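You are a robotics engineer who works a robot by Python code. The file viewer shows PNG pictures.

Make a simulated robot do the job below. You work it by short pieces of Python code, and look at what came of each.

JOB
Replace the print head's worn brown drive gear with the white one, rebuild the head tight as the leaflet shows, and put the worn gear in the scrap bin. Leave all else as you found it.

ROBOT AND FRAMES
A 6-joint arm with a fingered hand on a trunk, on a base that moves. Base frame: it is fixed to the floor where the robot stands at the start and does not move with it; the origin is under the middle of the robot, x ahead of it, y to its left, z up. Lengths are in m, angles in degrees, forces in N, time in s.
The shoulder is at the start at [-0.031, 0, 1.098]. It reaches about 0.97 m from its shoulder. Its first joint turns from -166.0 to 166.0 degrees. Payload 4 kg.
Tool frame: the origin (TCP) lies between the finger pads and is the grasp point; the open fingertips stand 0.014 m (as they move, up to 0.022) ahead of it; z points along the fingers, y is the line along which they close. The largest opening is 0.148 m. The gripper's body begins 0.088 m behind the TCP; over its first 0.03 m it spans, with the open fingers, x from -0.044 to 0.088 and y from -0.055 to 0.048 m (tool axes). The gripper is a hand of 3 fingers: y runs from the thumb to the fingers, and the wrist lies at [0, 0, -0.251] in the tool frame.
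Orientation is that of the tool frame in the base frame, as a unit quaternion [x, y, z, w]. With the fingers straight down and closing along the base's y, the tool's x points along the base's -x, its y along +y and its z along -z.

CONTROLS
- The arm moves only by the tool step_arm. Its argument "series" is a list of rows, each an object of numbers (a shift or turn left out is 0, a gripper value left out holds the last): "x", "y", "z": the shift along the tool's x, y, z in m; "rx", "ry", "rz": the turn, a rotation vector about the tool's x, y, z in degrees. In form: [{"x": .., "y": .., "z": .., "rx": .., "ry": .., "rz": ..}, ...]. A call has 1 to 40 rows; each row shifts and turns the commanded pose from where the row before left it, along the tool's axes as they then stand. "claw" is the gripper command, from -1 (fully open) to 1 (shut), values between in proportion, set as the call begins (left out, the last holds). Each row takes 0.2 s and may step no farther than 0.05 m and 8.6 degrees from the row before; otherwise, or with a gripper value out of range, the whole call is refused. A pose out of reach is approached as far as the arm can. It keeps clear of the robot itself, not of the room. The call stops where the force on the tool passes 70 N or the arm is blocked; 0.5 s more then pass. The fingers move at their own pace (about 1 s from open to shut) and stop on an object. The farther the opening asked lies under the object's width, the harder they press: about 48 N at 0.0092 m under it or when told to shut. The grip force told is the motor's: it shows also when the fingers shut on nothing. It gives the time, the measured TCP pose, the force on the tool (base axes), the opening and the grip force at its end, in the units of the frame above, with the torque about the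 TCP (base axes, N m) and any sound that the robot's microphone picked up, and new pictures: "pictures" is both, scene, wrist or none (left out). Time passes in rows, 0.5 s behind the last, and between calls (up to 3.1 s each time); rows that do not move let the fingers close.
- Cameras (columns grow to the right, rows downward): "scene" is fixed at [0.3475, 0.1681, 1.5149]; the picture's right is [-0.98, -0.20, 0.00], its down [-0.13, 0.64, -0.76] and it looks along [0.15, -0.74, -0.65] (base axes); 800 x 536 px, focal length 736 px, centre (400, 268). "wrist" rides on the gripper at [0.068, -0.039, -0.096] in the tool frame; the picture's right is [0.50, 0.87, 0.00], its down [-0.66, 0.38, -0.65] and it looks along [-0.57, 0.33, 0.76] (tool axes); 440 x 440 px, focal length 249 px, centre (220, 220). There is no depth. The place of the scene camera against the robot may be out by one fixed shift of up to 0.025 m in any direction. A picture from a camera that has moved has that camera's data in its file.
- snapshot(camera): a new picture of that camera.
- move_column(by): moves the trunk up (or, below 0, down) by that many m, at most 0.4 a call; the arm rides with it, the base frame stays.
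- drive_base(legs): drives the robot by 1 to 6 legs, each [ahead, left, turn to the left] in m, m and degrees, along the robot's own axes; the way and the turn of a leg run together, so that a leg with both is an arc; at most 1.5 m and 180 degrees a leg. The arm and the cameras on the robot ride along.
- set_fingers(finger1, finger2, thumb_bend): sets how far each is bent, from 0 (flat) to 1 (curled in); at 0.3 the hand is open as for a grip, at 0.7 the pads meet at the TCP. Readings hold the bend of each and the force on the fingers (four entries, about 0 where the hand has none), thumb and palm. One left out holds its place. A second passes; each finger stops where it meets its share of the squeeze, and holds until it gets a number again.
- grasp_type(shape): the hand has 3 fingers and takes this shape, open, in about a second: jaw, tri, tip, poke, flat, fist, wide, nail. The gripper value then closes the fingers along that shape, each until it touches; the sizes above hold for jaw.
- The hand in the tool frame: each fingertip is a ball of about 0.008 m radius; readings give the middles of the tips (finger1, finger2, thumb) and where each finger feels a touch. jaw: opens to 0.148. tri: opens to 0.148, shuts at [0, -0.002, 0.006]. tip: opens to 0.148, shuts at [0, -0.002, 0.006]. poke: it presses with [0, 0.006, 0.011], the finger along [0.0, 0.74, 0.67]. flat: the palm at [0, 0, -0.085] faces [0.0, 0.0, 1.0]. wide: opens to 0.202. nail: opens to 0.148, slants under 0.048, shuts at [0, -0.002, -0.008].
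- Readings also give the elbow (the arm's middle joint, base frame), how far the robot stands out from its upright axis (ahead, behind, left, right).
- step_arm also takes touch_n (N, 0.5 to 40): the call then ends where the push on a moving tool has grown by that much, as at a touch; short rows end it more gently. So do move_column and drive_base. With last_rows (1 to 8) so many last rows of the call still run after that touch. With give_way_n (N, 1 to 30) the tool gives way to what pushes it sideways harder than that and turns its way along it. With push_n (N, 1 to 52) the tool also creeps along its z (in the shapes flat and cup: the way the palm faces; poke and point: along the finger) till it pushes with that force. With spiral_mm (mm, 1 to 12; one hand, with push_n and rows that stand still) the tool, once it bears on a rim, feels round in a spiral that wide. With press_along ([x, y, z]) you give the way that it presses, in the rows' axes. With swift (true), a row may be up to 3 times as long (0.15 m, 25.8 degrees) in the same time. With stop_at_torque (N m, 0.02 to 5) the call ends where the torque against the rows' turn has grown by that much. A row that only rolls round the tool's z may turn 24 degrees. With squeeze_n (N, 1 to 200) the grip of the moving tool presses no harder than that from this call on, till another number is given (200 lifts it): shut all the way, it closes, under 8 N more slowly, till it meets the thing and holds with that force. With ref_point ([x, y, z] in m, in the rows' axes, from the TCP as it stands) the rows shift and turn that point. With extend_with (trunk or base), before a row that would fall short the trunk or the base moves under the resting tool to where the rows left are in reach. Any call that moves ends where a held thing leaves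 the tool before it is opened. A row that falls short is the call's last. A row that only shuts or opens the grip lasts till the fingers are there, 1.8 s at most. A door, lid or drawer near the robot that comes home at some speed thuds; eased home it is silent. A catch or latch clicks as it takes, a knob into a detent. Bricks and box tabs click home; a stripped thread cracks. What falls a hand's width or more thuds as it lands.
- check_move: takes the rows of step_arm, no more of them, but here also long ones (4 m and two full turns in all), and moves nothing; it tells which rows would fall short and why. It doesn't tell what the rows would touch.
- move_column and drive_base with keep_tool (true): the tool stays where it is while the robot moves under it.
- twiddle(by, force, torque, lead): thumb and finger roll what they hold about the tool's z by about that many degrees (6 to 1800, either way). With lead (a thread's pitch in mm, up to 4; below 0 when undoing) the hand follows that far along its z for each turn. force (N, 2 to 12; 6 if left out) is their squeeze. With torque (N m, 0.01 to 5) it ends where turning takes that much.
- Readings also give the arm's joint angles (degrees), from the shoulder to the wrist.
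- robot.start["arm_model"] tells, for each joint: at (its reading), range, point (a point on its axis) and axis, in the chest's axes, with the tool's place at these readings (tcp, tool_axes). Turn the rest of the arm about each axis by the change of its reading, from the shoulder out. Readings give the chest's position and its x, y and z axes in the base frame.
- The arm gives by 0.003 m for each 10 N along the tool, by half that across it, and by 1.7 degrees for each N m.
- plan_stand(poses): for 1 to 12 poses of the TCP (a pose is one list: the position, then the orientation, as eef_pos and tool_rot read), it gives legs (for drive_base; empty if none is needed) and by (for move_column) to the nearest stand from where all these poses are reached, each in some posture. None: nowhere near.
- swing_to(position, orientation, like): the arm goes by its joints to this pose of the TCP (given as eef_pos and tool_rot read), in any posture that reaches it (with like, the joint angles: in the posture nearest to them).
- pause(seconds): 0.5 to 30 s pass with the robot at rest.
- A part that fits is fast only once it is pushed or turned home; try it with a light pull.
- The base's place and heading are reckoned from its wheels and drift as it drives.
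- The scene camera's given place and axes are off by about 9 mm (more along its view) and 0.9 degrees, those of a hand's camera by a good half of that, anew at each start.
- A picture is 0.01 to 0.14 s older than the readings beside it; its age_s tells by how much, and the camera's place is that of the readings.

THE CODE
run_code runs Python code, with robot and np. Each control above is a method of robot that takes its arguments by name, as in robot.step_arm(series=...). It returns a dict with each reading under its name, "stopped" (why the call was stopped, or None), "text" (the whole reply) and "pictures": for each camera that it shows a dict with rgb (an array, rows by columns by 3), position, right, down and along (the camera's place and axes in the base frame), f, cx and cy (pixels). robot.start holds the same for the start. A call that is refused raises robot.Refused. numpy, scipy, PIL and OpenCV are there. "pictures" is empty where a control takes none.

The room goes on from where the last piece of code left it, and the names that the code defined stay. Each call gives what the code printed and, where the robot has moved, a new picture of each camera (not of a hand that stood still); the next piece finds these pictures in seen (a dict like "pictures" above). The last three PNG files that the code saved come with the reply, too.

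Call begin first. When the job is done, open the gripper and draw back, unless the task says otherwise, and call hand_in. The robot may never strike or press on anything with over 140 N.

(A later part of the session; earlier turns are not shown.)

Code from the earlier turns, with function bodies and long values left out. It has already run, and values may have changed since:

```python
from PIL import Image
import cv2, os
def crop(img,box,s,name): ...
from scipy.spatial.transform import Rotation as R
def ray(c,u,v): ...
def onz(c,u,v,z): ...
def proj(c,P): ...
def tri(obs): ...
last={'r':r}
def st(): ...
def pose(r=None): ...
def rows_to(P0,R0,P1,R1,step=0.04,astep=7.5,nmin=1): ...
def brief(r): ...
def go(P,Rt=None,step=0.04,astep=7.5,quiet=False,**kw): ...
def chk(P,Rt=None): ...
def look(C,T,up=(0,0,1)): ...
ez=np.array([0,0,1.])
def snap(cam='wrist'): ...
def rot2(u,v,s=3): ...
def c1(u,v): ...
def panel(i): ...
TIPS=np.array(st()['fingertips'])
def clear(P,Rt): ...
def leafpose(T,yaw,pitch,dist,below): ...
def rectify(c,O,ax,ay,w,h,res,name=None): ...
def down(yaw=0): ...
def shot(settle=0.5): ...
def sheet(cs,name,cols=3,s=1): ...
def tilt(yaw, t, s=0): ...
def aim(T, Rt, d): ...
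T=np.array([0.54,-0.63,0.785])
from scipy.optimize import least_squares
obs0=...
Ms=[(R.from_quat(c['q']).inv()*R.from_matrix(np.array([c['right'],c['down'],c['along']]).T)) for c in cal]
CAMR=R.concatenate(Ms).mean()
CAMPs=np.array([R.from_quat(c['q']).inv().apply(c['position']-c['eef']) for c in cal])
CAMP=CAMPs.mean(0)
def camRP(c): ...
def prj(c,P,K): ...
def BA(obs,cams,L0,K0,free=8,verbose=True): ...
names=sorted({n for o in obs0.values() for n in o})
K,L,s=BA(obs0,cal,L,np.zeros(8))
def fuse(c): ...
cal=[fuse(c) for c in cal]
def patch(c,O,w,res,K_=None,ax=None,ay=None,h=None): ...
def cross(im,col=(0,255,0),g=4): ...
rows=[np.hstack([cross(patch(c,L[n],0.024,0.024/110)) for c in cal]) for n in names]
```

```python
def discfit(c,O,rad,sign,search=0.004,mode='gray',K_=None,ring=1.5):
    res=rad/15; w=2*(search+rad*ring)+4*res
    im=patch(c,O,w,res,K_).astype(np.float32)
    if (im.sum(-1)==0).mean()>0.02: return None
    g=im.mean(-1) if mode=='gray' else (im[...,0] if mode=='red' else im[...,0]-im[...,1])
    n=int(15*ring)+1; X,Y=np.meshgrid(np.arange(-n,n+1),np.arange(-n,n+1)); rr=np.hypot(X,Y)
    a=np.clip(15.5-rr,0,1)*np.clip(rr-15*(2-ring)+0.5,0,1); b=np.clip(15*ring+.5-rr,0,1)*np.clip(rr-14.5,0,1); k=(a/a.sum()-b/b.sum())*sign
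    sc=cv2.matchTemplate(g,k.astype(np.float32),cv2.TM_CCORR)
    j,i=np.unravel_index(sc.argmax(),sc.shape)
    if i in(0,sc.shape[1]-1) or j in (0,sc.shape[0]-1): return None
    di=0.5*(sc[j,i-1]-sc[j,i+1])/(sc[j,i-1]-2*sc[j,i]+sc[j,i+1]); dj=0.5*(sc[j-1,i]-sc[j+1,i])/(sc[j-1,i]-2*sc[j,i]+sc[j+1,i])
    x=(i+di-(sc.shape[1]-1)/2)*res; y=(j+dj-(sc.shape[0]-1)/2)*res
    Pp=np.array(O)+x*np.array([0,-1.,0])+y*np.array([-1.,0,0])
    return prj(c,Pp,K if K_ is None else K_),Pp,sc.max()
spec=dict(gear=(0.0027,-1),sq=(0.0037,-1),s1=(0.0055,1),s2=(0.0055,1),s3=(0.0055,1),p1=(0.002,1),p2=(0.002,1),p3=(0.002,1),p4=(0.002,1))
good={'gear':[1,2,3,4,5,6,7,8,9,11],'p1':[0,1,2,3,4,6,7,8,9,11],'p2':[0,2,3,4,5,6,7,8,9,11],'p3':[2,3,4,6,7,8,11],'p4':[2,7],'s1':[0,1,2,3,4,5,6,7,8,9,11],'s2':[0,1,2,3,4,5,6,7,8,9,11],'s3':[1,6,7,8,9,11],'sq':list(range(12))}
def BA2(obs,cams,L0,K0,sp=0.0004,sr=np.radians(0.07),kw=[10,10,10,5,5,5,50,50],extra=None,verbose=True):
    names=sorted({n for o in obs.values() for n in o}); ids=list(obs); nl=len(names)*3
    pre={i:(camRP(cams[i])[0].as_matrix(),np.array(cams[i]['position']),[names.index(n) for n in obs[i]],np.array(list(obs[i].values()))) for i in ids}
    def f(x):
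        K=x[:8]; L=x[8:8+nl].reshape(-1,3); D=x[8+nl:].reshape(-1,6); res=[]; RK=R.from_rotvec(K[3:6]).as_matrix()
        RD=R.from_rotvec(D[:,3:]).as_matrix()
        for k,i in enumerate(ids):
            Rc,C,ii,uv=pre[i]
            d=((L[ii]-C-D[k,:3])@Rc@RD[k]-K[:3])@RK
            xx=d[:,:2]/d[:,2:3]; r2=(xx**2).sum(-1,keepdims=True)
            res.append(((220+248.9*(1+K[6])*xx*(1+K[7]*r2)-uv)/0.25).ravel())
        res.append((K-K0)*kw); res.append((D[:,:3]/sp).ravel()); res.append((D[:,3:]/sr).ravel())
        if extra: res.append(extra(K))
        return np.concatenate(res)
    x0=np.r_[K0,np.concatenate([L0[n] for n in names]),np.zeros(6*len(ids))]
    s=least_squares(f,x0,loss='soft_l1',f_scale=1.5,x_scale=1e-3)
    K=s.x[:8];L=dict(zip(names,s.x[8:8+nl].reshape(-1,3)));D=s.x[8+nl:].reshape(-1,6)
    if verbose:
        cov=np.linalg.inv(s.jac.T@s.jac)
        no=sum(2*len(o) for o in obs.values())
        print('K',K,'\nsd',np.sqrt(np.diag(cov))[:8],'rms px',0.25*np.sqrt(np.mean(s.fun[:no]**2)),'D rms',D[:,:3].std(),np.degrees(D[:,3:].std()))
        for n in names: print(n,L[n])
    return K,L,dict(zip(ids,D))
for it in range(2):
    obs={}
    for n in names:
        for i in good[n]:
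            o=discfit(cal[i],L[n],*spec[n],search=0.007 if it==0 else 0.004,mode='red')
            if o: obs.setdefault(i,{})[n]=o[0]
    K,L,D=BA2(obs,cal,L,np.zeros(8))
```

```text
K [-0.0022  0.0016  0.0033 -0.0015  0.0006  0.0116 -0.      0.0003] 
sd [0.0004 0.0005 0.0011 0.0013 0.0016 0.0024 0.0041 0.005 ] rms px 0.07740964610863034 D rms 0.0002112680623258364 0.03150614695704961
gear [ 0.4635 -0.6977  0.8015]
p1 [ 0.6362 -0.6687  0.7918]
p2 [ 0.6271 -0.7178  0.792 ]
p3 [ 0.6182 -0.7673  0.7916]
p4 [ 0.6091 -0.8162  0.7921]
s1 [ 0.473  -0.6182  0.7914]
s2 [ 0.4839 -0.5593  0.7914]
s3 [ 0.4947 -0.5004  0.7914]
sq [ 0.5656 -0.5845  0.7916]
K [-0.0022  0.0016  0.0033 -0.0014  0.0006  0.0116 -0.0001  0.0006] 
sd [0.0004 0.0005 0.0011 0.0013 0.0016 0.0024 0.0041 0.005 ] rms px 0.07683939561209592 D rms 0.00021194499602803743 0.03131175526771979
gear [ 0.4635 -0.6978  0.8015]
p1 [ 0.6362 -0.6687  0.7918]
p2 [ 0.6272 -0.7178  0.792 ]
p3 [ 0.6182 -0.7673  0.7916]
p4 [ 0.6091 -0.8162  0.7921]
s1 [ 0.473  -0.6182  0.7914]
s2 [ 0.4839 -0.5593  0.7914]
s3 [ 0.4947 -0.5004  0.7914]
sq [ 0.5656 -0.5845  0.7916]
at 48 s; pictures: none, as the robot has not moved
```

```python
K,L,D=BA2(obs,cal,L,np.zeros(8),kw=[10,10,10,5,5,5,5000,5000])
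_shot=shot
def shot(settle=0.5): return fuse(_shot(settle))
go([0.52,-0.55,1.0],down(-20),quiet=True)
hd=[]
T=np.array([0.61,-0.21,0.885])
for yaw,t,d in [(-20,10,0.22),(30,0,0.23),(80,0,0.23),(-70,10,0.22),(-130,10,0.22),(-190,10,0.22)]:
    Rt=tilt(yaw,t,0); P=aim(T,Rt,d)
    zmin=(P+Rt.apply(TIPS))[:,2].min()
    if zmin<0.935: print('low',zmin); continue
    if not hd: go([P[0],P[1],1.0],Rt,quiet=True)
    r=go(P,Rt,quiet=True); c=shot(); hd.append(c); print(yaw,zmin,c['eef'],c['J'],r['stopped'],'short' in r['text'])
sheet(hd,'a.png')
```

```text
K [-0.0022  0.0016  0.0034 -0.0015  0.0006  0.0116 -0.      0.    ] 
sd [0.0004 0.0005 0.0008 0.0012 0.0016 0.0024 0.0002 0.0002] rms px 0.07716680865620683 D rms 0.00021166293497599254 0.031197849643936664
gear [ 0.4635 -0.6977  0.8015]
p1 [ 0.6362 -0.6687  0.7918]
p2 [ 0.6271 -0.7178  0.792 ]
p3 [ 0.6182 -0.7673  0.7917]
p4 [ 0.6091 -0.8162  0.7922]
s1 [ 0.473  -0.6182  0.7914]
s2 [ 0.4839 -0.5593  0.7914]
s3 [ 0.4947 -0.5004  0.7914]
sq [ 0.5656 -0.5845  0.7916]
-20 0.9466524632353089 [ 0.5585 -0.2203  0.9651] [-30.4, 37.3, 0.0, 71.9, -2.9, 73.4, -48.6] None False
30 0.9572381198796909 [ 0.5728 -0.2723  0.9653] [-25.5, 29.9, 0.0, 84.4, -4.4, 57.7, -102.7] None False
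80 0.9572381198796909 [ 0.6334 -0.2802  0.9625] [-23.4, 39.2, 0.0, 67.1, -3.8, 65.8, -155.5] None False
-70 0.9466524632353087 [ 0.5709 -0.1748  0.9668] [-31.2, 38.3, 0.0, 69.9, 4.3, 69.1, -1.0] None False
-130 0.9466524632353089 [ 0.6187 -0.1579  0.9665] [-31.1, 39.2, 0.0, 68.3, 4.8, 59.7, 58.3] None False
-190 0.9466524632353087 [ 0.6589 -0.192   0.9641] [-30.2, 40.5, 0.0, 65.8, -5.0, 56.1, 121.5] None False
at 67 s; pictures: scene, wrist, a.png
```

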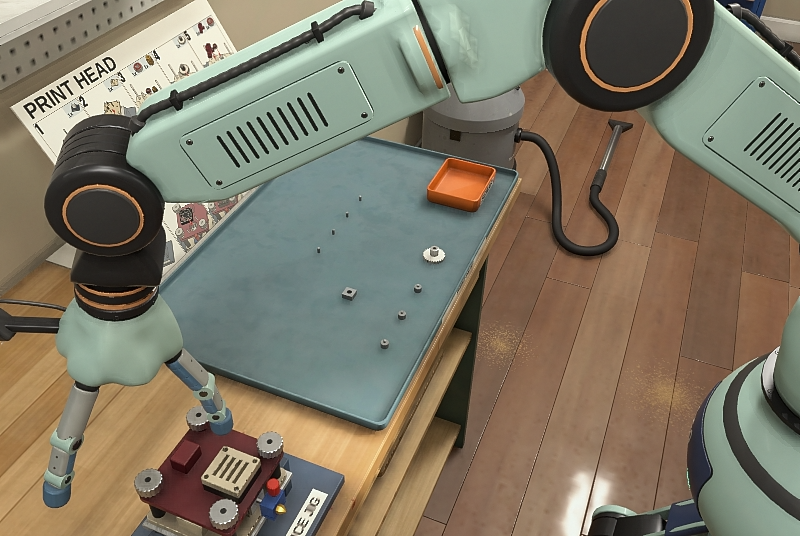

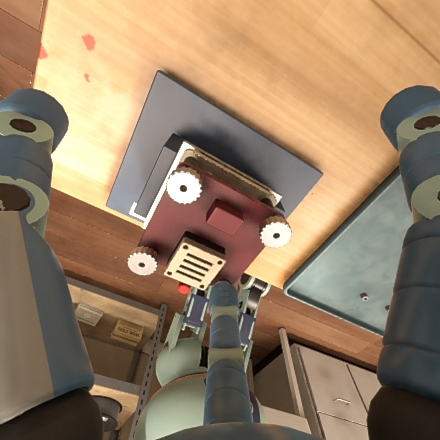

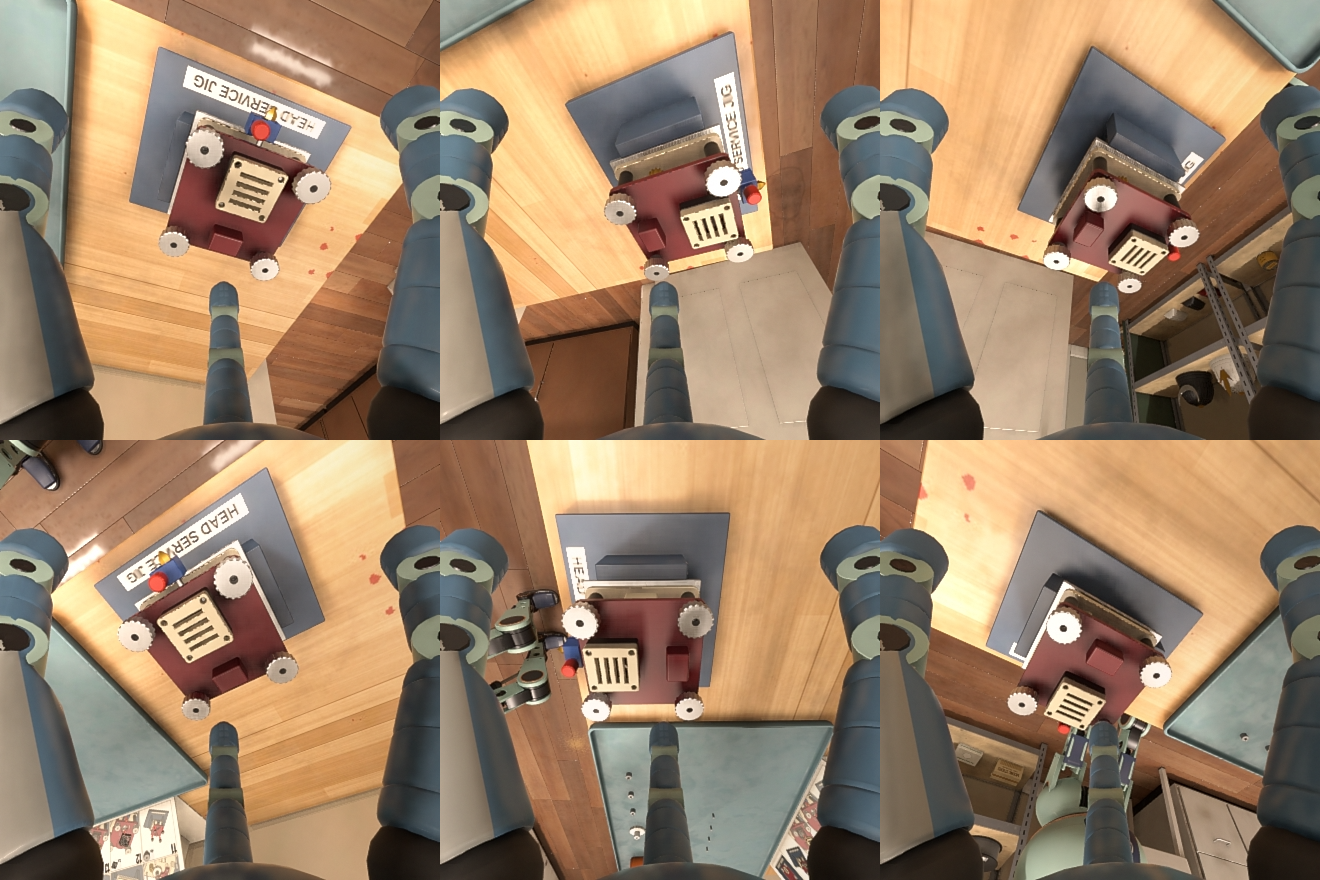

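```python
o0={0:dict(FR=(205,150),FL=(313,186),BR=(174,243),BL=(264,269)),1:dict(FR=(283,180),BR=(180,211),FL=(300,252),BL=(217,271)),2:dict(BR=(221,198),FR=(306,237),BL=(177,260),FL=(250,287)),3:dict(FL=(232,139),FR=(134,196),BL=(282,231),BR=(196,269)),4:dict(FL=(140,183),BL=(256,181),FR=(155,270),BR=(250,269)),5:dict(BL=(184,188),FL=(141,264),BR=(276,235))}
def cray(c,u,v):
    Rc,C=camRP(c); d=Rc.apply(R.from_rotvec(K[3:6]).apply([(u-220)/c['f'],(v-220)/c['f'],1])); return C+Rc.apply(K[:3]),d/np.linalg.norm(d)
def ctri(ob):
    A=np.zeros((3,3));b=np.zeros(3);rs=[]
    for c,u,v in ob:
        o,d=cray(c,u,v);M=np.eye(3)-np.outer(d,d);A+=M;b+=M@o;rs.append((o,M))
    P=np.linalg.solve(A,b)
    return P,[round(float(1000*np.linalg.norm(M@(P-o))),1) for o,M in rs]
def conz(c,u,v,z):
    o,d=cray(c,u,v); return o+d*(z-o[2])/d[2]
NN=['FR','FL','BR','BL']
N={n:ctri([(hd[i],*o[n]) for i,o in o0.items() if n in o])[0] for n in NN}
oh={}
for n in NN:
    for i in o0:
        if n in o0[i]:
            o=discfit(hd[i],N[n],0.0022,-1,search=0.003)
            if o: oh.setdefault(i+100,{})[n]=o[0]
cams={i:c for i,c in enumerate(cal)}; cams.update({100+i:c for i,c in enumerate(hd)})
K,L,D=BA2({**obs,**oh},cams,{**L,**N},np.zeros(8),kw=[10,10,10,5,5,5,5000,5000])
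N={n:L[n] for n in NN}
HC=np.mean([N[n] for n in NN],0)
v=(N['BR']+N['BL']-N['FR']-N['FL'])/2; w=(N['FL']+N['BL']-N['FR']-N['BR'])/2
print(HC,np.linalg.norm(v),np.linalg.norm(w),np.degrees(np.arctan2(v[1],v[0])),np.degrees(np.arctan2(w[1],w[0]))-90)
```

```text
K [-0.0023  0.0015  0.0034 -0.0019  0.0003  0.0124 -0.      0.    ] 
sd [0.0003 0.0005 0.0008 0.0011 0.0016 0.0023 0.0002 0.0002] rms px 0.07769860529783561 D rms 0.00021449184185108085 0.02800317952921365
BL [ 0.639  -0.1705  0.9121]
BR [ 0.6245 -0.2489  0.9119]
FL [ 0.5605 -0.1559  0.912 ]
FR [ 0.546  -0.2343  0.9122]
gear [ 0.4634 -0.6977  0.8014]
p1 [ 0.6361 -0.6688  0.7918]
p2 [ 0.627  -0.7179  0.7919]
p3 [ 0.618  -0.7674  0.7916]
p4 [ 0.6089 -0.8163  0.7921]
s1 [ 0.473  -0.6182  0.7913]
s2 [ 0.4839 -0.5593  0.7913]
s3 [ 0.4947 -0.5003  0.7914]
sq [ 0.5656 -0.5845  0.7915]
[ 0.5925 -0.2024  0.912 ] 0.07985049629263939 0.07978203094620807 -10.510828661853438 -10.46326527480555
at 67 s; pictures: none, as the robot has not moved
```

```python
HY=-10.5; hx=np.array([np.cos(np.radians(HY)),np.sin(np.radians(HY)),0]); hy=np.array([-np.sin(np.radians(HY)),np.cos(np.radians(HY)),0])
def hp(x,y,z): return np.array([HC[0],HC[1],0])+hx*x/1000+hy*y/1000+ez*z
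def toh(P): d=np.array(P)-HC; return np.array([1000*d@hx,1000*d@hy,P[2]])
from PIL import ImageDraw
def top(c,O,w=0.13,res=0.0002,grid=10,h=None,lab=True):
    im=Image.fromarray(patch(c,O,w,res,ax=-hy,ay=-hx,h=h)); d=ImageDraw.Draw(im,'RGBA'); n,m=im.size; o=toh(O)
    if grid:
        for k in range(-80,81):
            xv=(round(o[0]/grid)+k)*grid; yy=(m-1)/2-(xv-o[0])/1000/res
            if 0<=yy<m: d.line([(0,yy),(n,yy)],fill=(0,255,0,70)); d.text((2,yy),str(xv),fill=(0,255,255,255))
            yv=(round(o[1]/grid)+k)*grid; xx=(n-1)/2-(yv-o[1])/1000/res
            if 0<=xx<n: d.line([(xx,0),(xx,m)],fill=(0,255,0,70)); d.text((xx+2,2),str(yv),fill=(0,255,255,255))
    return np.array(im)
sheet([top(hd[i],hp(0,0,0.912),0.13,0.0002) for i in (0,3,4,5)],'a.png',cols=2)
def big(c,box,s): 
    return np.array(Image.fromarray(c['rgb']).crop(box).resize(((box[2]-box[0])*s,(box[3]-box[1])*s),Image.LANCZOS))
sheet([big(hd[1],(150,110,340,300),4),big(hd[2],(150,110,340,300),4),big(hd[4],(100,110,290,300),4),big(hd[5],(110,110,300,300),4)],'b.png',cols=2)
```

```text
at 67 s; pictures: a.png, b.png
```

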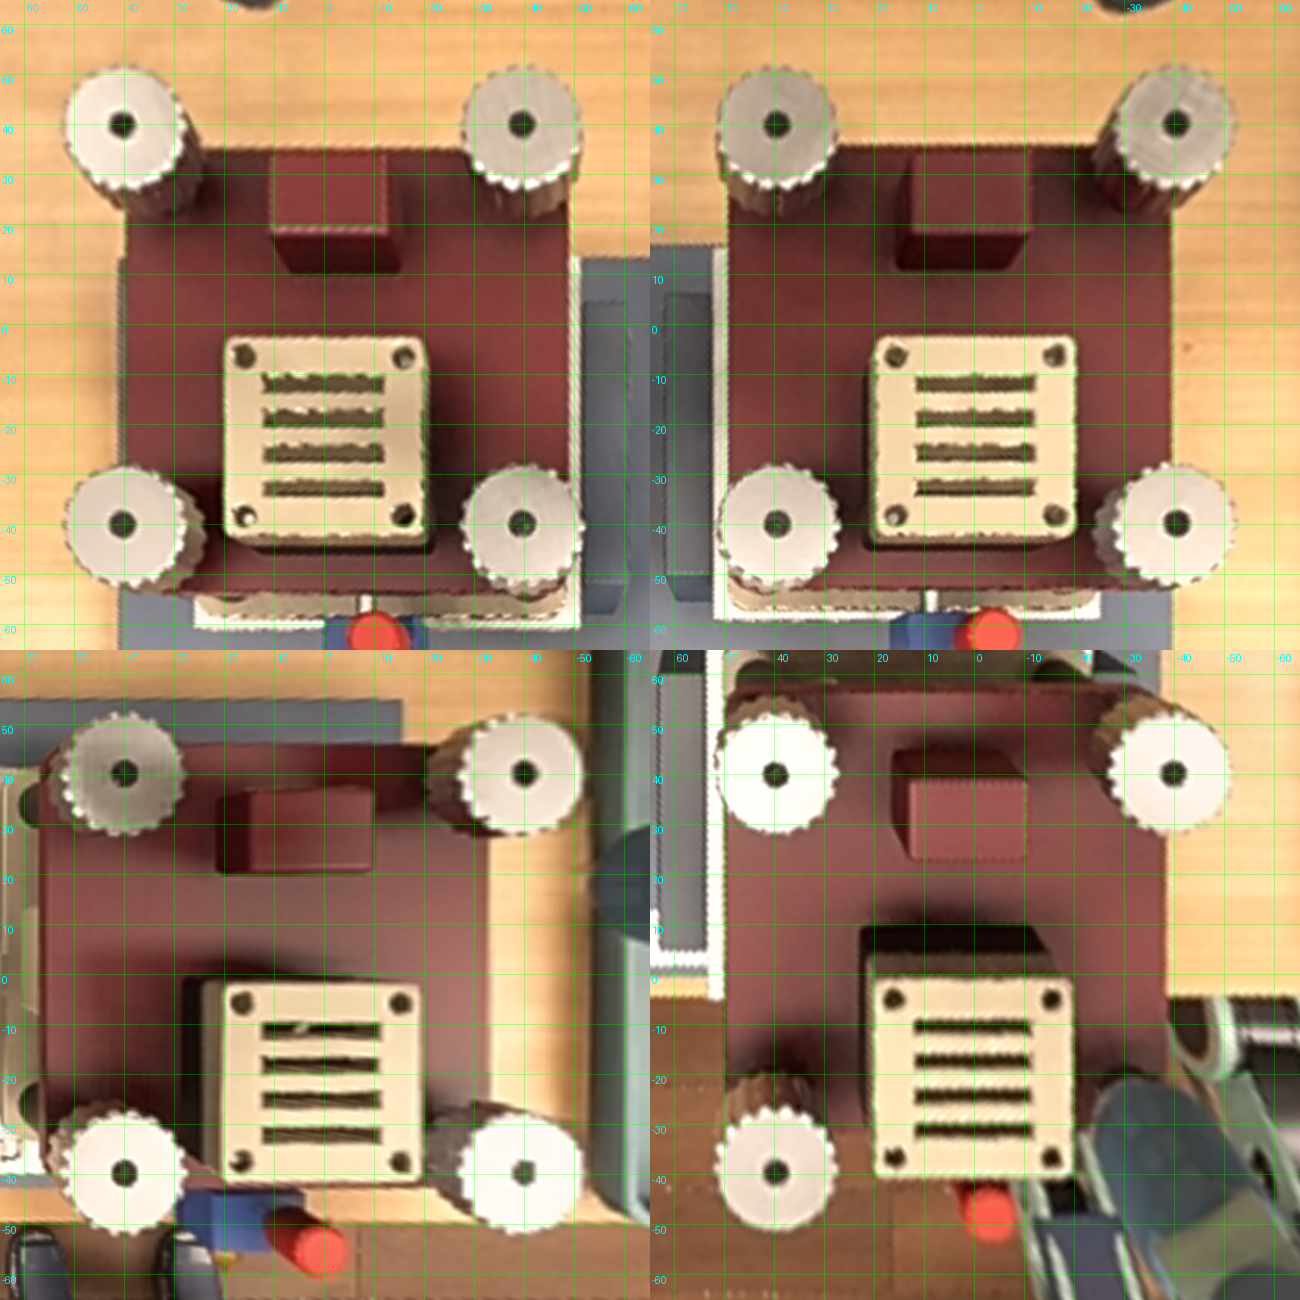

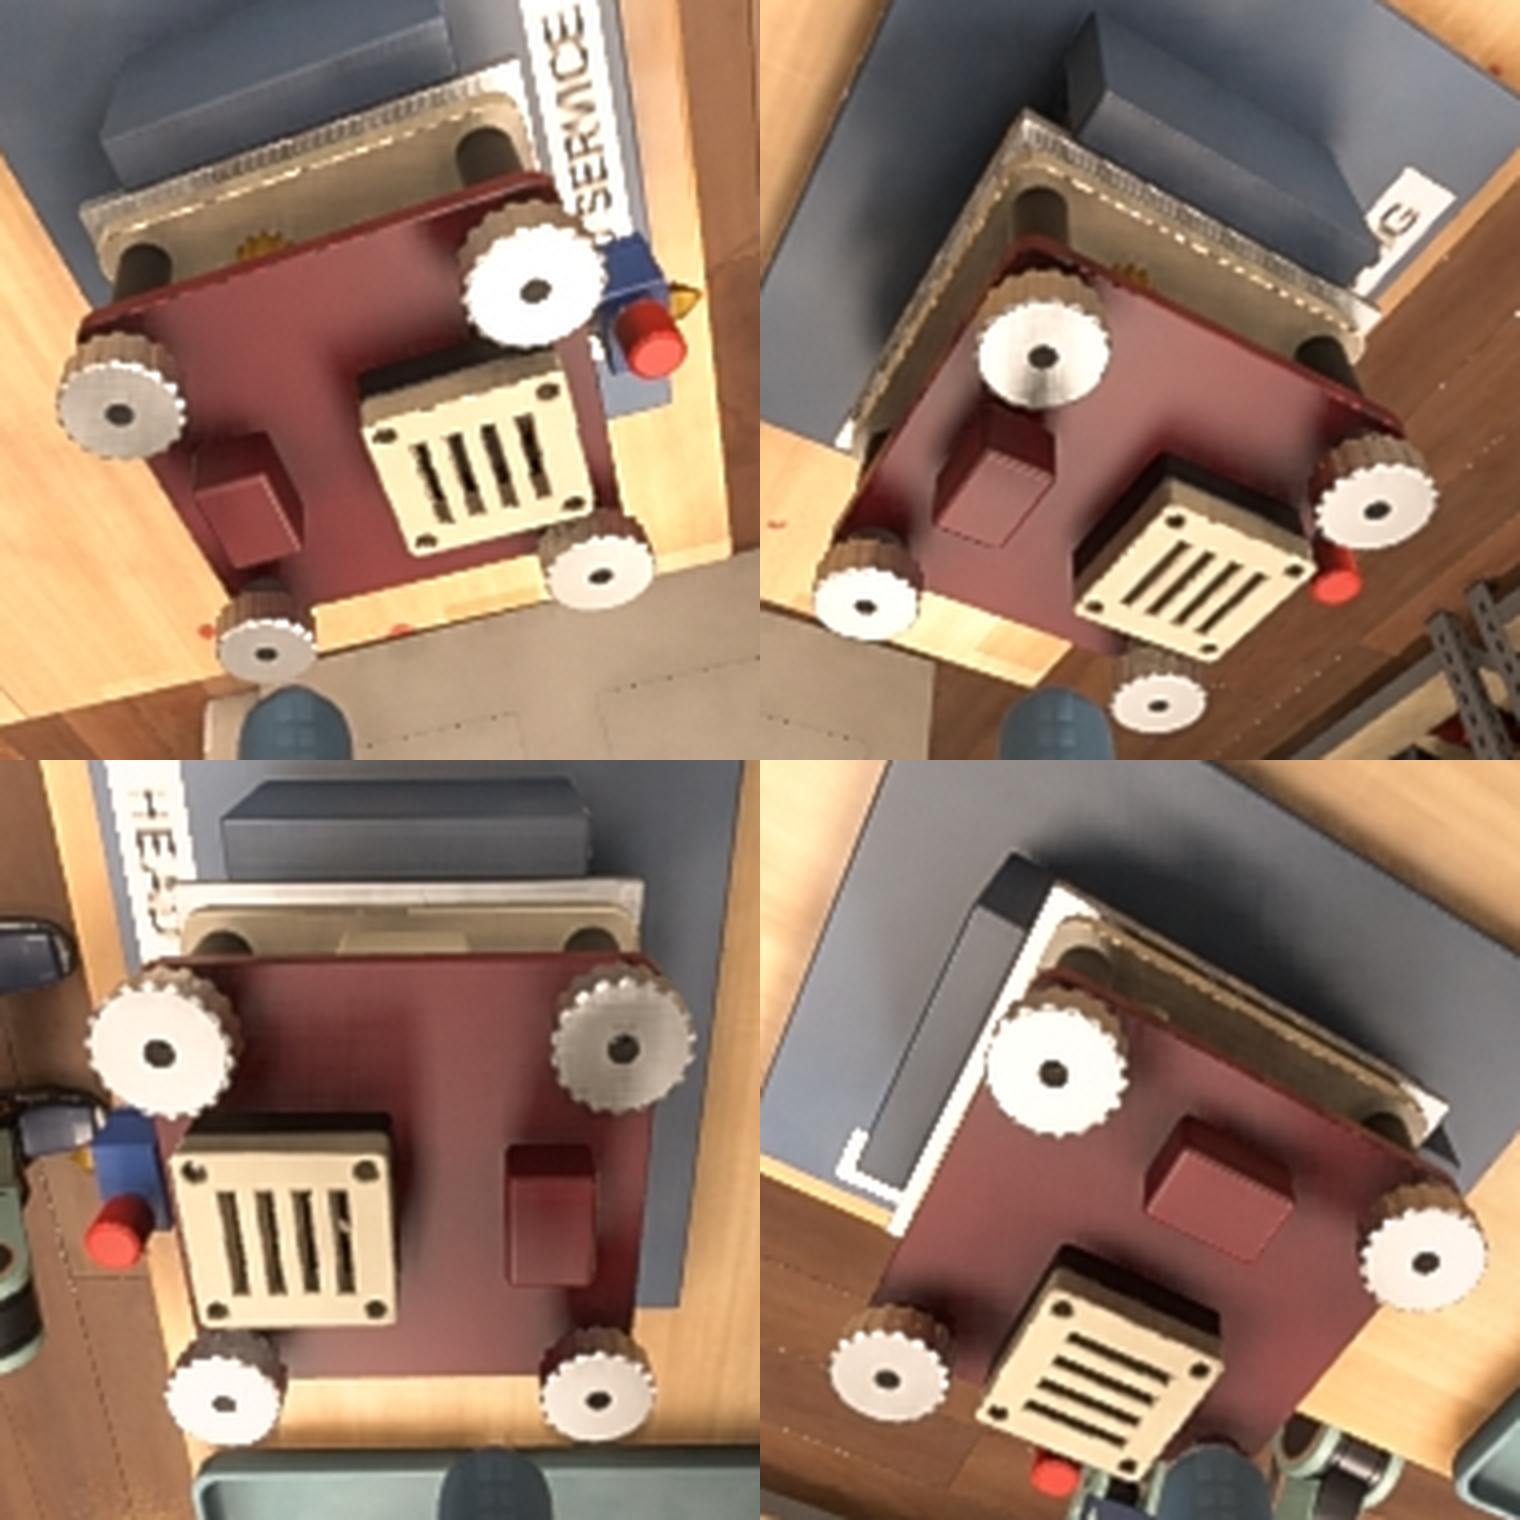

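```python
go([0.62,-0.25,1.02],down(-100),quiet=True)
go([0.56,-0.38,1.02],down(30),quiet=True)
sd=[]
T=hp(0,0,0.885)
for yaw,t,d in [(49.5,-42,0.25),(10,-42,0.26)]:
    Rt=tilt(yaw,t,0); P=aim(T,Rt,d)
    print([toh(x) for x in P+Rt.apply(TIPS)]); chk(P,Rt)
```

```text
[array([ -71.1782, -152.2608,    0.8655]), array([  0.2182, -61.4916,   0.9483]), array([  71.3259, -152.5251,    0.8655])]
would fall short: row 4 (row 4: joint 6 at its end (1 is at the shoulder); short by 0.031 m and 11.0 degrees; another posture of the arm reaches the last pose; with extend_with the robot looks for a place from which the rows are in reach)
fingertips at the last pose, as now bent (base frame): [[0.495, -0.336, 0.865], [0.582, -0.26, 0.947], [0.635, -0.363, 0.865]]
[array([-158.0814,  -79.8706,    0.8667]), array([-45.2539, -55.2446,   0.9495]), array([ -48.2898, -170.7183,    0.8668])]
would fall short: row 4 (row 4: joint 6 at its end (1 is at the shoulder); short by 0.041 m and 12.0 degrees; another posture of the arm reaches the last pose; with extend_with the robot looks for a place from which the rows are in reach)
fingertips at the last pose, as now bent (base frame): [[0.423, -0.249, 0.867], [0.539, -0.246, 0.949], [0.514, -0.358, 0.866]]
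at 74 s; pictures: scene, wrist
```

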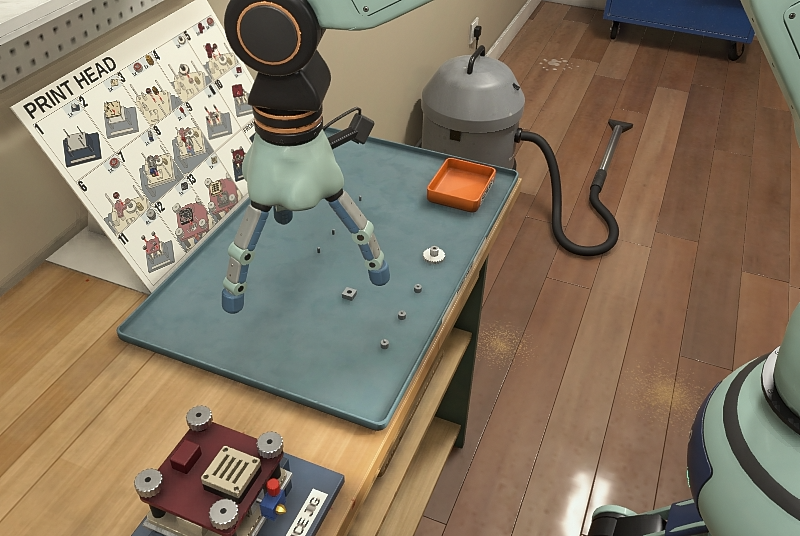

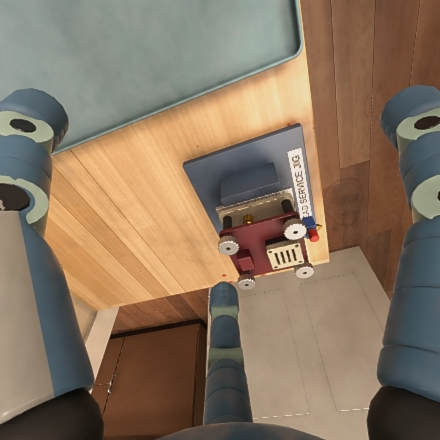

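```python
Rt=tilt(35,-22,0); C=hp(-25,-225,0.915); P=C-Rt.apply(CAMP)
print([toh(x) for x in P+Rt.apply(TIPS)]); chk(P,Rt)
```

```text
[array([ -75.7907, -136.8447,    0.8345]), array([ 21.7788, -44.7237,   0.8813]), array([  62.1148, -172.755 ,    0.8346])]
every row is in reach
fingertips at the last pose, as now bent (base frame): [[0.494, -0.321, 0.834], [0.607, -0.248, 0.88], [0.622, -0.381, 0.834]]
at 74 s; pictures: scene, wrist
```

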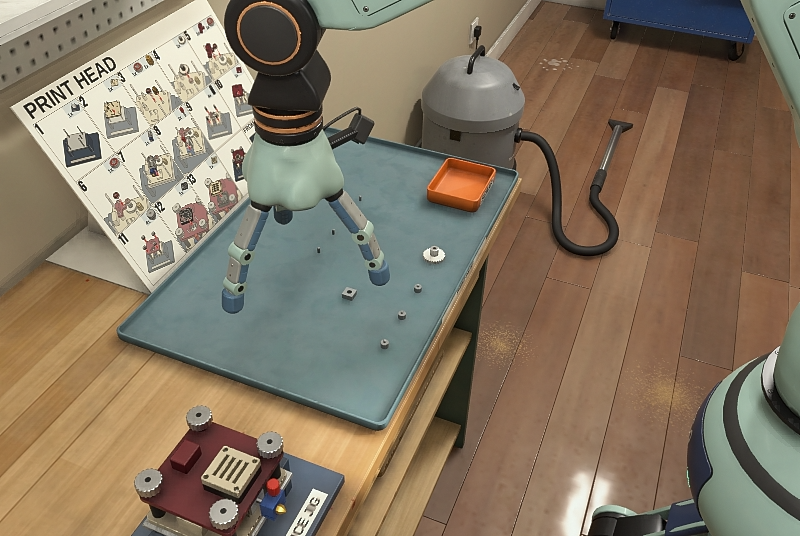

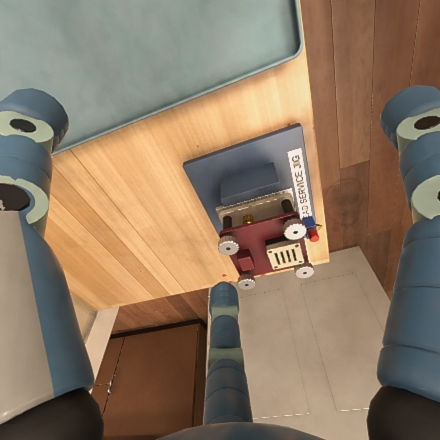

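```python
Rt=tilt(35,-22,0); C=hp(-10,-268,0.915); P=C-Rt.apply(CAMP)
print([toh(x) for x in P+Rt.apply(TIPS)])
go(P+np.array([0,-0.02,0.06]),Rt,quiet=True); r=go(P,Rt,step=0.02)
c=shot(); sd.append(c)
def side(c,O,ax,w=0.14,h=0.09,res=0.00012,grid=10):
    im=Image.fromarray(patch(c,O,w,res,ax=ax,ay=-ez,h=h)); d=ImageDraw.Draw(im,'RGBA'); n,m=im.size
    for k in range(-30,31):
        zv=(round(O[2]*1000/grid)+k)*grid; yy=(m-1)/2-(zv/1000-O[2])/res
        if 0<=yy<m: d.line([(0,yy),(n,yy)],fill=(0,255,0,70)); d.text((2,yy),str(zv),fill=(0,255,255,255))
        xx=(n-1)/2+k*grid/1000/res
        if 0<=xx<n: d.line([(xx,0),(xx,m)],fill=(0,255,0,70)); d.text((xx+2,2),str(k*grid),fill=(0,255,255,255))
    return np.array(im)
Image.fromarray(side(c,hp(0,-40,0.885),hx,w=0.16)).save('a.png')
```

```text
[array([ -60.7907, -179.8447,    0.8345]), array([ 36.7788, -87.7237,   0.8813]), array([  77.1148, -215.755 ,    0.8346])]
t 76.5 pos [0.5817, -0.3665, 0.8548] F [0.7, -1.0, 0.1] T [-0.01, 0.02, 0.0] open 0.148 grip 0.1 stop None
at 77 s; pictures: scene, wrist, a.png
```

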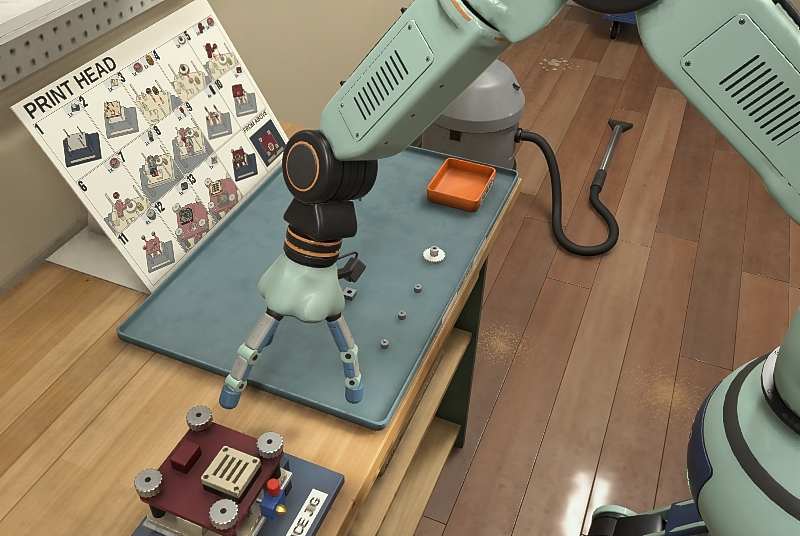

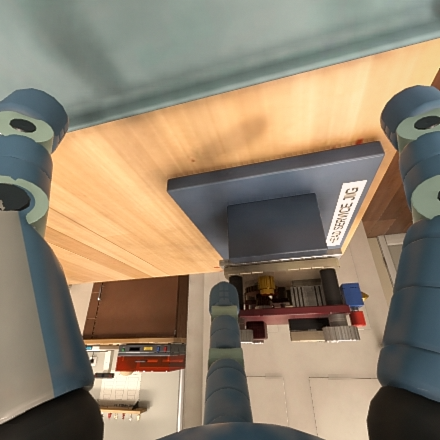

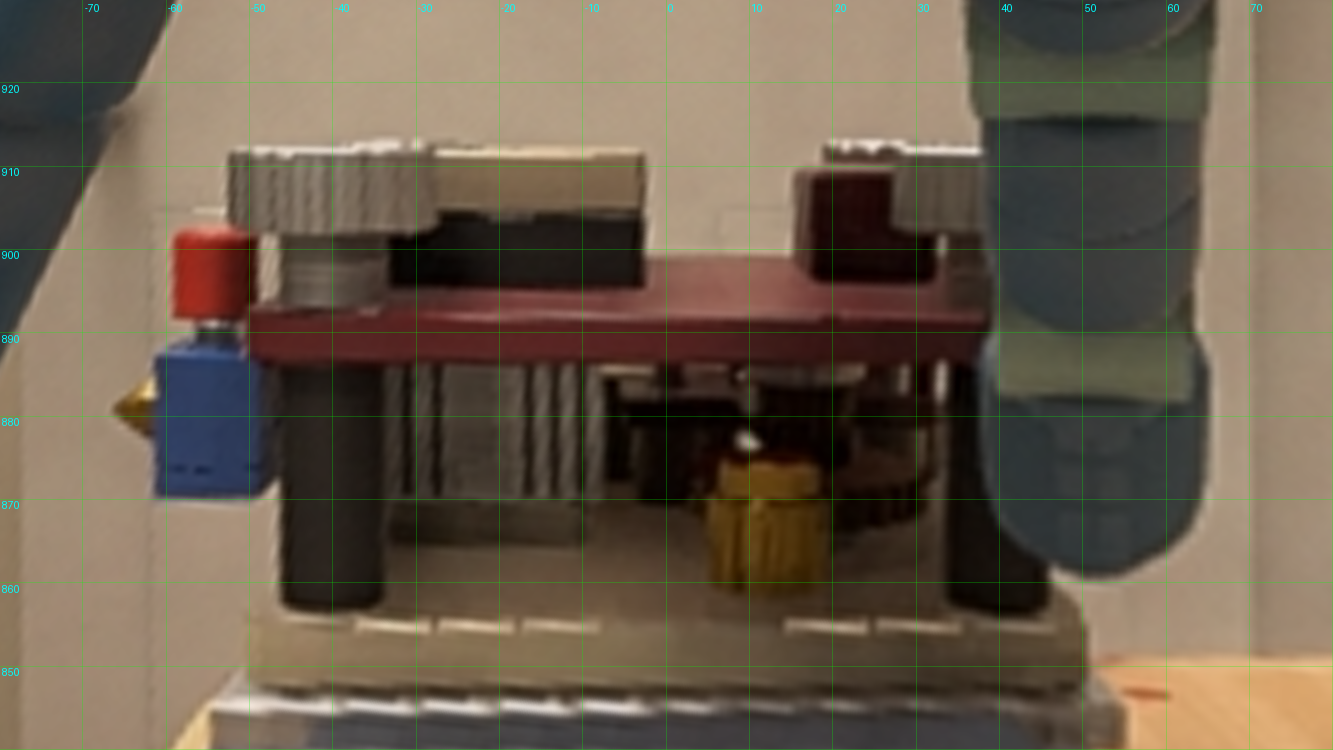

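```python
go(pose()[0]+np.array([0,-0.03,0.06]),quiet=True)
go([0.56,-0.42,0.95],down(-10.5),quiet=True)
def claw(v,n=1,**kw):
    r=robot.step_arm(series=[{}]*n,claw=float(v),**kw); last['r']=r; return r
shp={}
ims=[]
for shape in ('tip','nail'):
    r=robot.grasp_type(shape=shape); last['r']=r
    for v in (0.2,0.5,0.7,0.85,1.0):
        r=claw(v,3); c=shot(); shp[shape,v]=c
        print(shape,v,r['opening'],r['bend'],r['fingertips'],r['grasp_force'])
        if v in (0.5,0.7,1.0): ims.append(c)
sheet(ims,'a.png')
```

```text
tip 0.2 0.0584 [0.54, 0.54, 0.54] [[0.0321, 0.0185, 0.0061], [-0.0322, 0.0185, 0.0061], [-0.0005, -0.0379, 0.0062]] 0.2
tip 0.5 0.0353 [0.6, 0.6, 0.61] [[0.023, 0.0128, 0.0067], [-0.0229, 0.0138, 0.006], [0.0006, -0.0256, 0.0055]] 0.0
tip 0.7 0.0223 [0.64, 0.64, 0.64] [[0.0159, 0.0092, 0.0056], [-0.0159, 0.009, 0.0063], [0.0004, -0.0186, 0.0057]] 0.0
tip 0.85 0.0102 [0.68, 0.68, 0.67] [[0.0104, 0.0075, 0.0056], [-0.0113, 0.0052, 0.006], [-0.0003, -0.0131, 0.0068]] 0.0
tip 1.0 0.0 [0.71, 0.71, 0.72] [[0.005, 0.003, 0.0053], [-0.0052, 0.0032, 0.0054], [-0.0002, -0.0048, 0.0034]] 48.4
nail 0.2 0.0584 [0.56, 0.56, 0.46] [[0.0321, 0.0187, -0.0018], [-0.0323, 0.0188, -0.0023], [0.0003, -0.037, -0.0009]] 0.0
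nail 0.5 0.0363 [0.64, 0.64, 0.53] [[0.0225, 0.0128, -0.0081], [-0.0229, 0.013, -0.0085], [-0.0002, -0.0271, -0.0086]] 0.1
nail 0.7 0.0211 [0.7, 0.7, 0.58] [[0.0166, 0.0091, -0.0084], [-0.0164, 0.0088, -0.0075], [0.0003, -0.0188, -0.0084]] 0.1
nail 0.85 0.0107 [0.72, 0.72, 0.61] [[0.0115, 0.0059, -0.0079], [-0.0123, 0.0075, -0.0081], [-0.0008, -0.0133, -0.0073]] 0.2
nail 1.0 0.0 [0.75, 0.75, 0.84] [[0.0049, 0.0034, -0.0093], [-0.0049, 0.0043, -0.0095], [0.0001, -0.0051, -0.0098]] 47.9
at 102 s; pictures: scene, wrist, a.png
```

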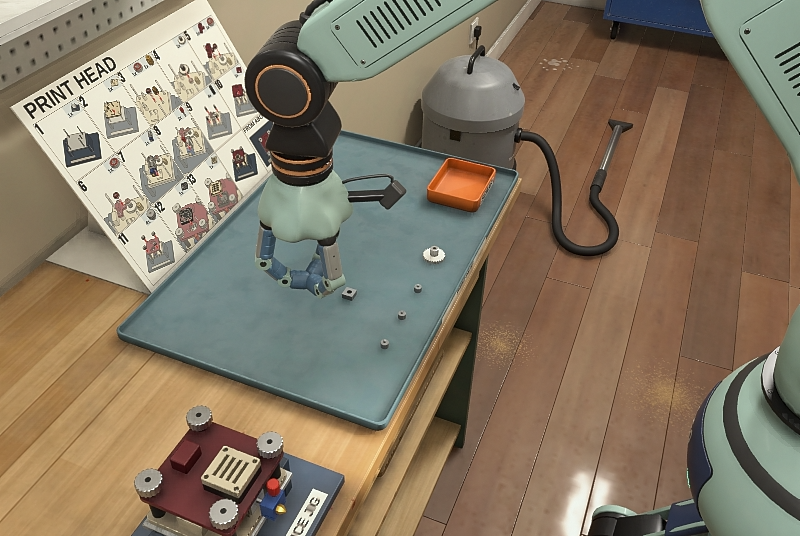

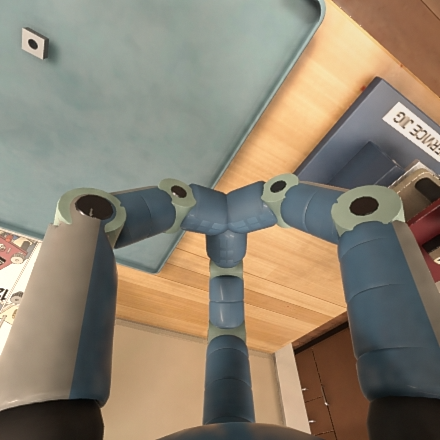

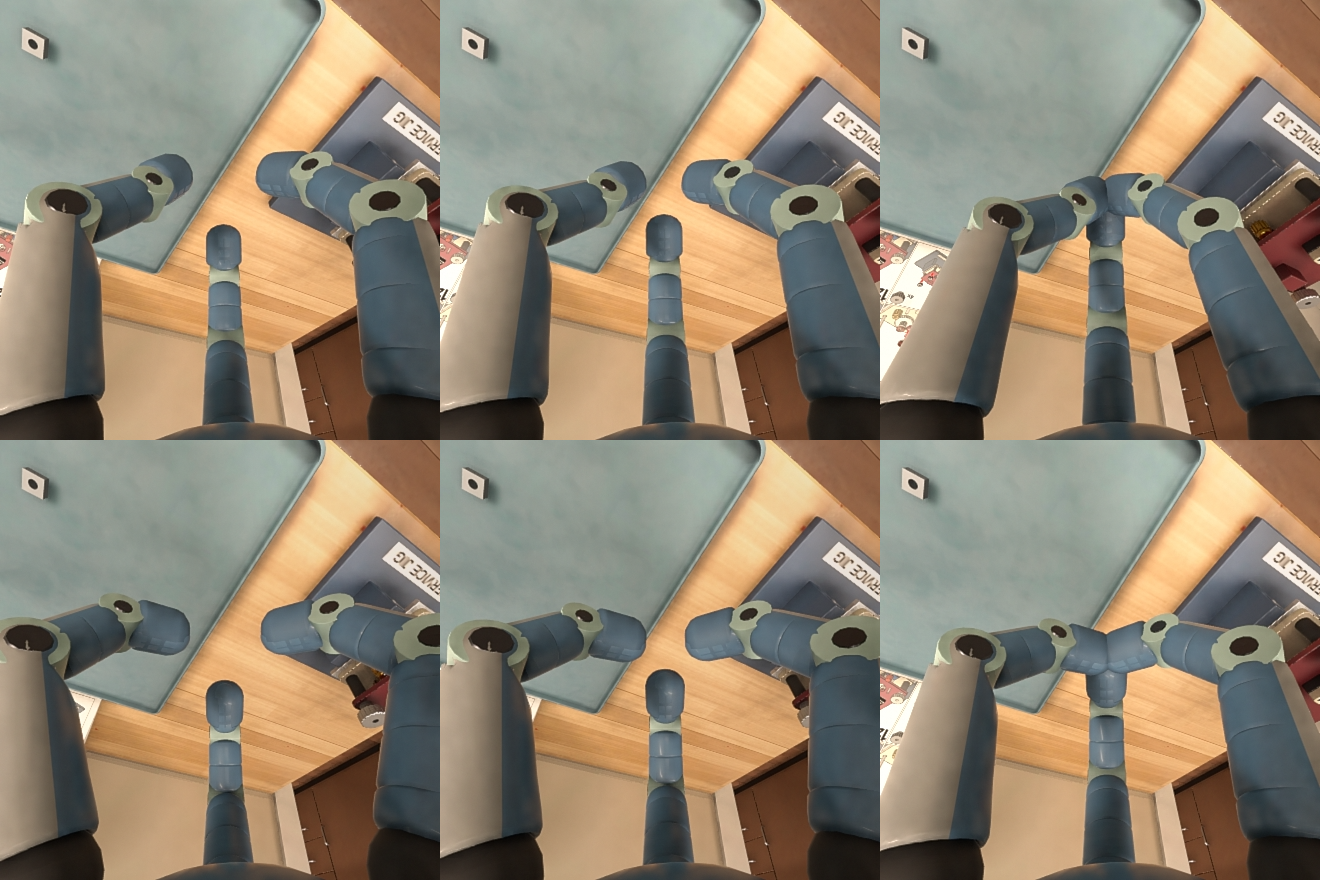

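```python
r=robot.grasp_type(shape='tip'); last['r']=r
r=claw(0.6,3)
go([0.50,-0.25,1.10],down(-10.5),quiet=True)
s=snap('scene'); crop(s['rgb'],(150,60,450,400),3,'a.png')
try:
    r=robot.twiddle(by=30); last['r']=r; print(r['text'])
except robot.Refused as e: print('refused',e)
```

```text
time: 110.5
eef_pos: [0.5005, -0.2521, 1.097]
tool_rot: [0.093, 0.996, 0.0, 0.002]
ft_force: [1.1, -0.5, 0.4]
mean force: [-0.01, 0.06, -0.25]
wrist_torque: [-0.03, -0.01, -0.01]
opening: 0.0001
grasp_force: 9.5
shape: tip
bend: [0.7, 0.7, 0.7]
finger forces: [0.0, 0.1, 0.0, 0.0, 0.0, 0.0]
fingertips: [[0.0056, 0.0051, 0.0058], [-0.0059, 0.005, 0.0058], [-0.0002, -0.0052, 0.0058]]
joint angles: [-31.5, 13.6, 0.0, 89.1, -5.0, 69.6, -56.8]
elbow: [0.1878, -0.3786, 1.4346]
trunk travel left (down, up): [-0.249, 0.068]
robot x, y, heading: [0.052, -0.4226, -10.5]
stands out: [0.468, 0.293, 0.362, 0.26]
chest position: [-0.0109, -0.4075, 1.1023]
chest axes: [[0.972, -0.1765, -0.1549], [0.1786, 0.9839, 0.0], [0.1524, -0.0277, 0.9879]]
fingers rolled: 0.0
strokes: 0
stopped: the jaws are shut, and hold nothing
at 111 s; pictures: scene, wrist, a.png
```

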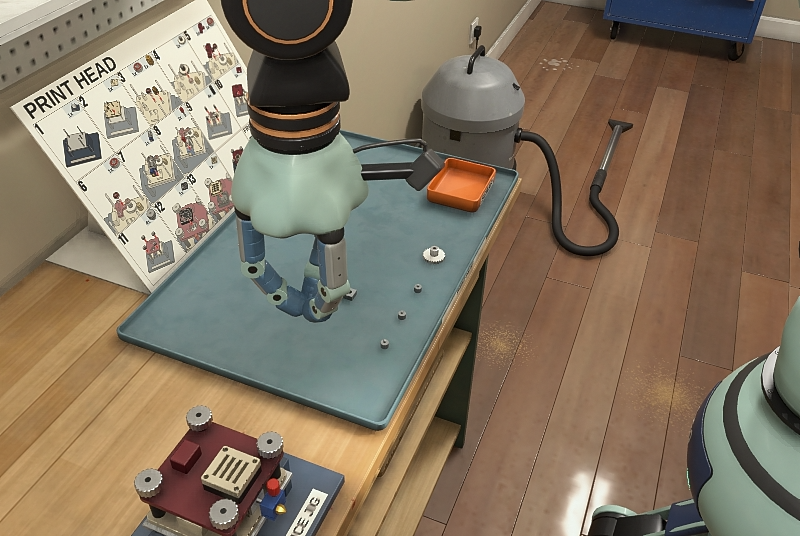

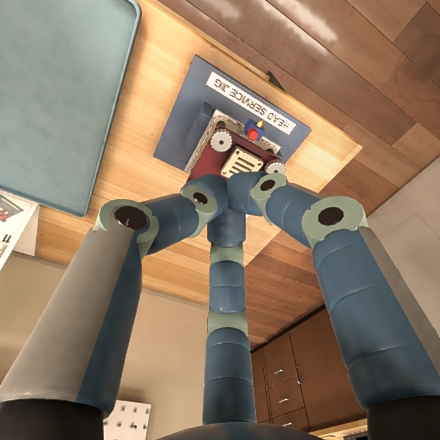

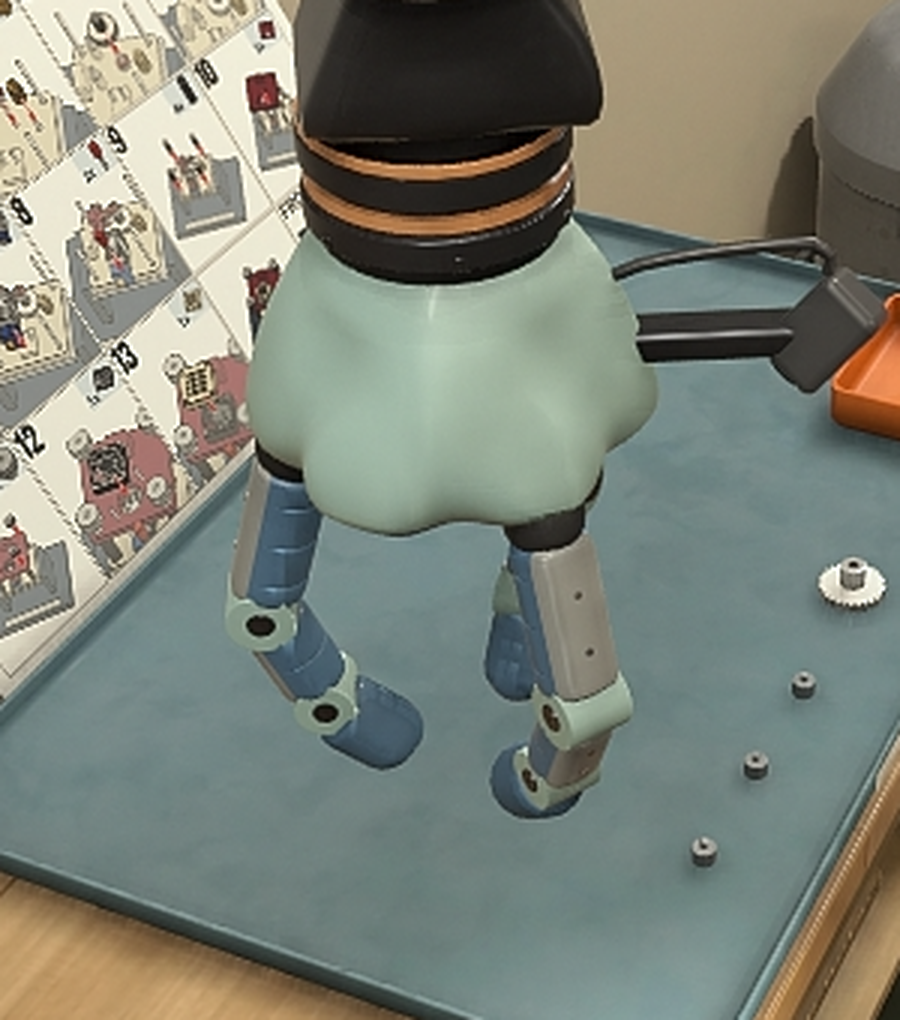

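```python
def tray(u,v):
    d=CAMR.apply(R.from_rotvec(K[3:6]).apply([(u-220)/248.9,(v-220)/248.9,1])); return CAMP+CAMR.apply(K[:3]),d/np.linalg.norm(d)
def tprj(P):
    d=R.from_rotvec(K[3:6]).inv().apply(CAMR.inv().apply(np.array(P)-CAMP)-K[:3]); return 220+248.9*d[...,:2]/d[...,2:3]
def onx(u,v,x): o,d=tray(u,v); return o+d*(x-o[0])/d[0]
for nm,uv in [('tip.5 DIP',(153,179)),('tip.5 PIP',(65,202)),('tip.7 DIP',(168,185)),('tip.7 PIP',(79,206)),('nail.5 DIP',(123,167)),('nail.5 PIP',(29,197))]:
    print(nm,onx(*uv,0.009))
c=shp['tip',0.5]; im=Image.fromarray(c['rgb']).crop((100,110,350,300)).resize((1250,950),Image.LANCZOS); d=ImageDraw.Draw(im)
for t in c['tips']:
    uv=tprj(t); rr=248.9*0.008/np.linalg.norm(t-tray(0,0)[0]); x,y=(uv[0]-100)*5,(uv[1]-110)*5; d.ellipse([x-rr*5,y-rr*5,x+rr*5,y+rr*5],outline=(255,0,0))
im.save('a.png')
```

```text
tip.5 DIP [ 0.009  -0.0363 -0.0143]
tip.5 PIP [ 0.009  -0.0552 -0.0409]
tip.7 DIP [ 0.009  -0.0304 -0.014 ]
tip.7 PIP [ 0.009  -0.0519 -0.0405]
nail.5 DIP [ 0.009  -0.0472 -0.015 ]
nail.5 PIP [ 0.009  -0.0624 -0.0435]
at 111 s; pictures: a.png
```

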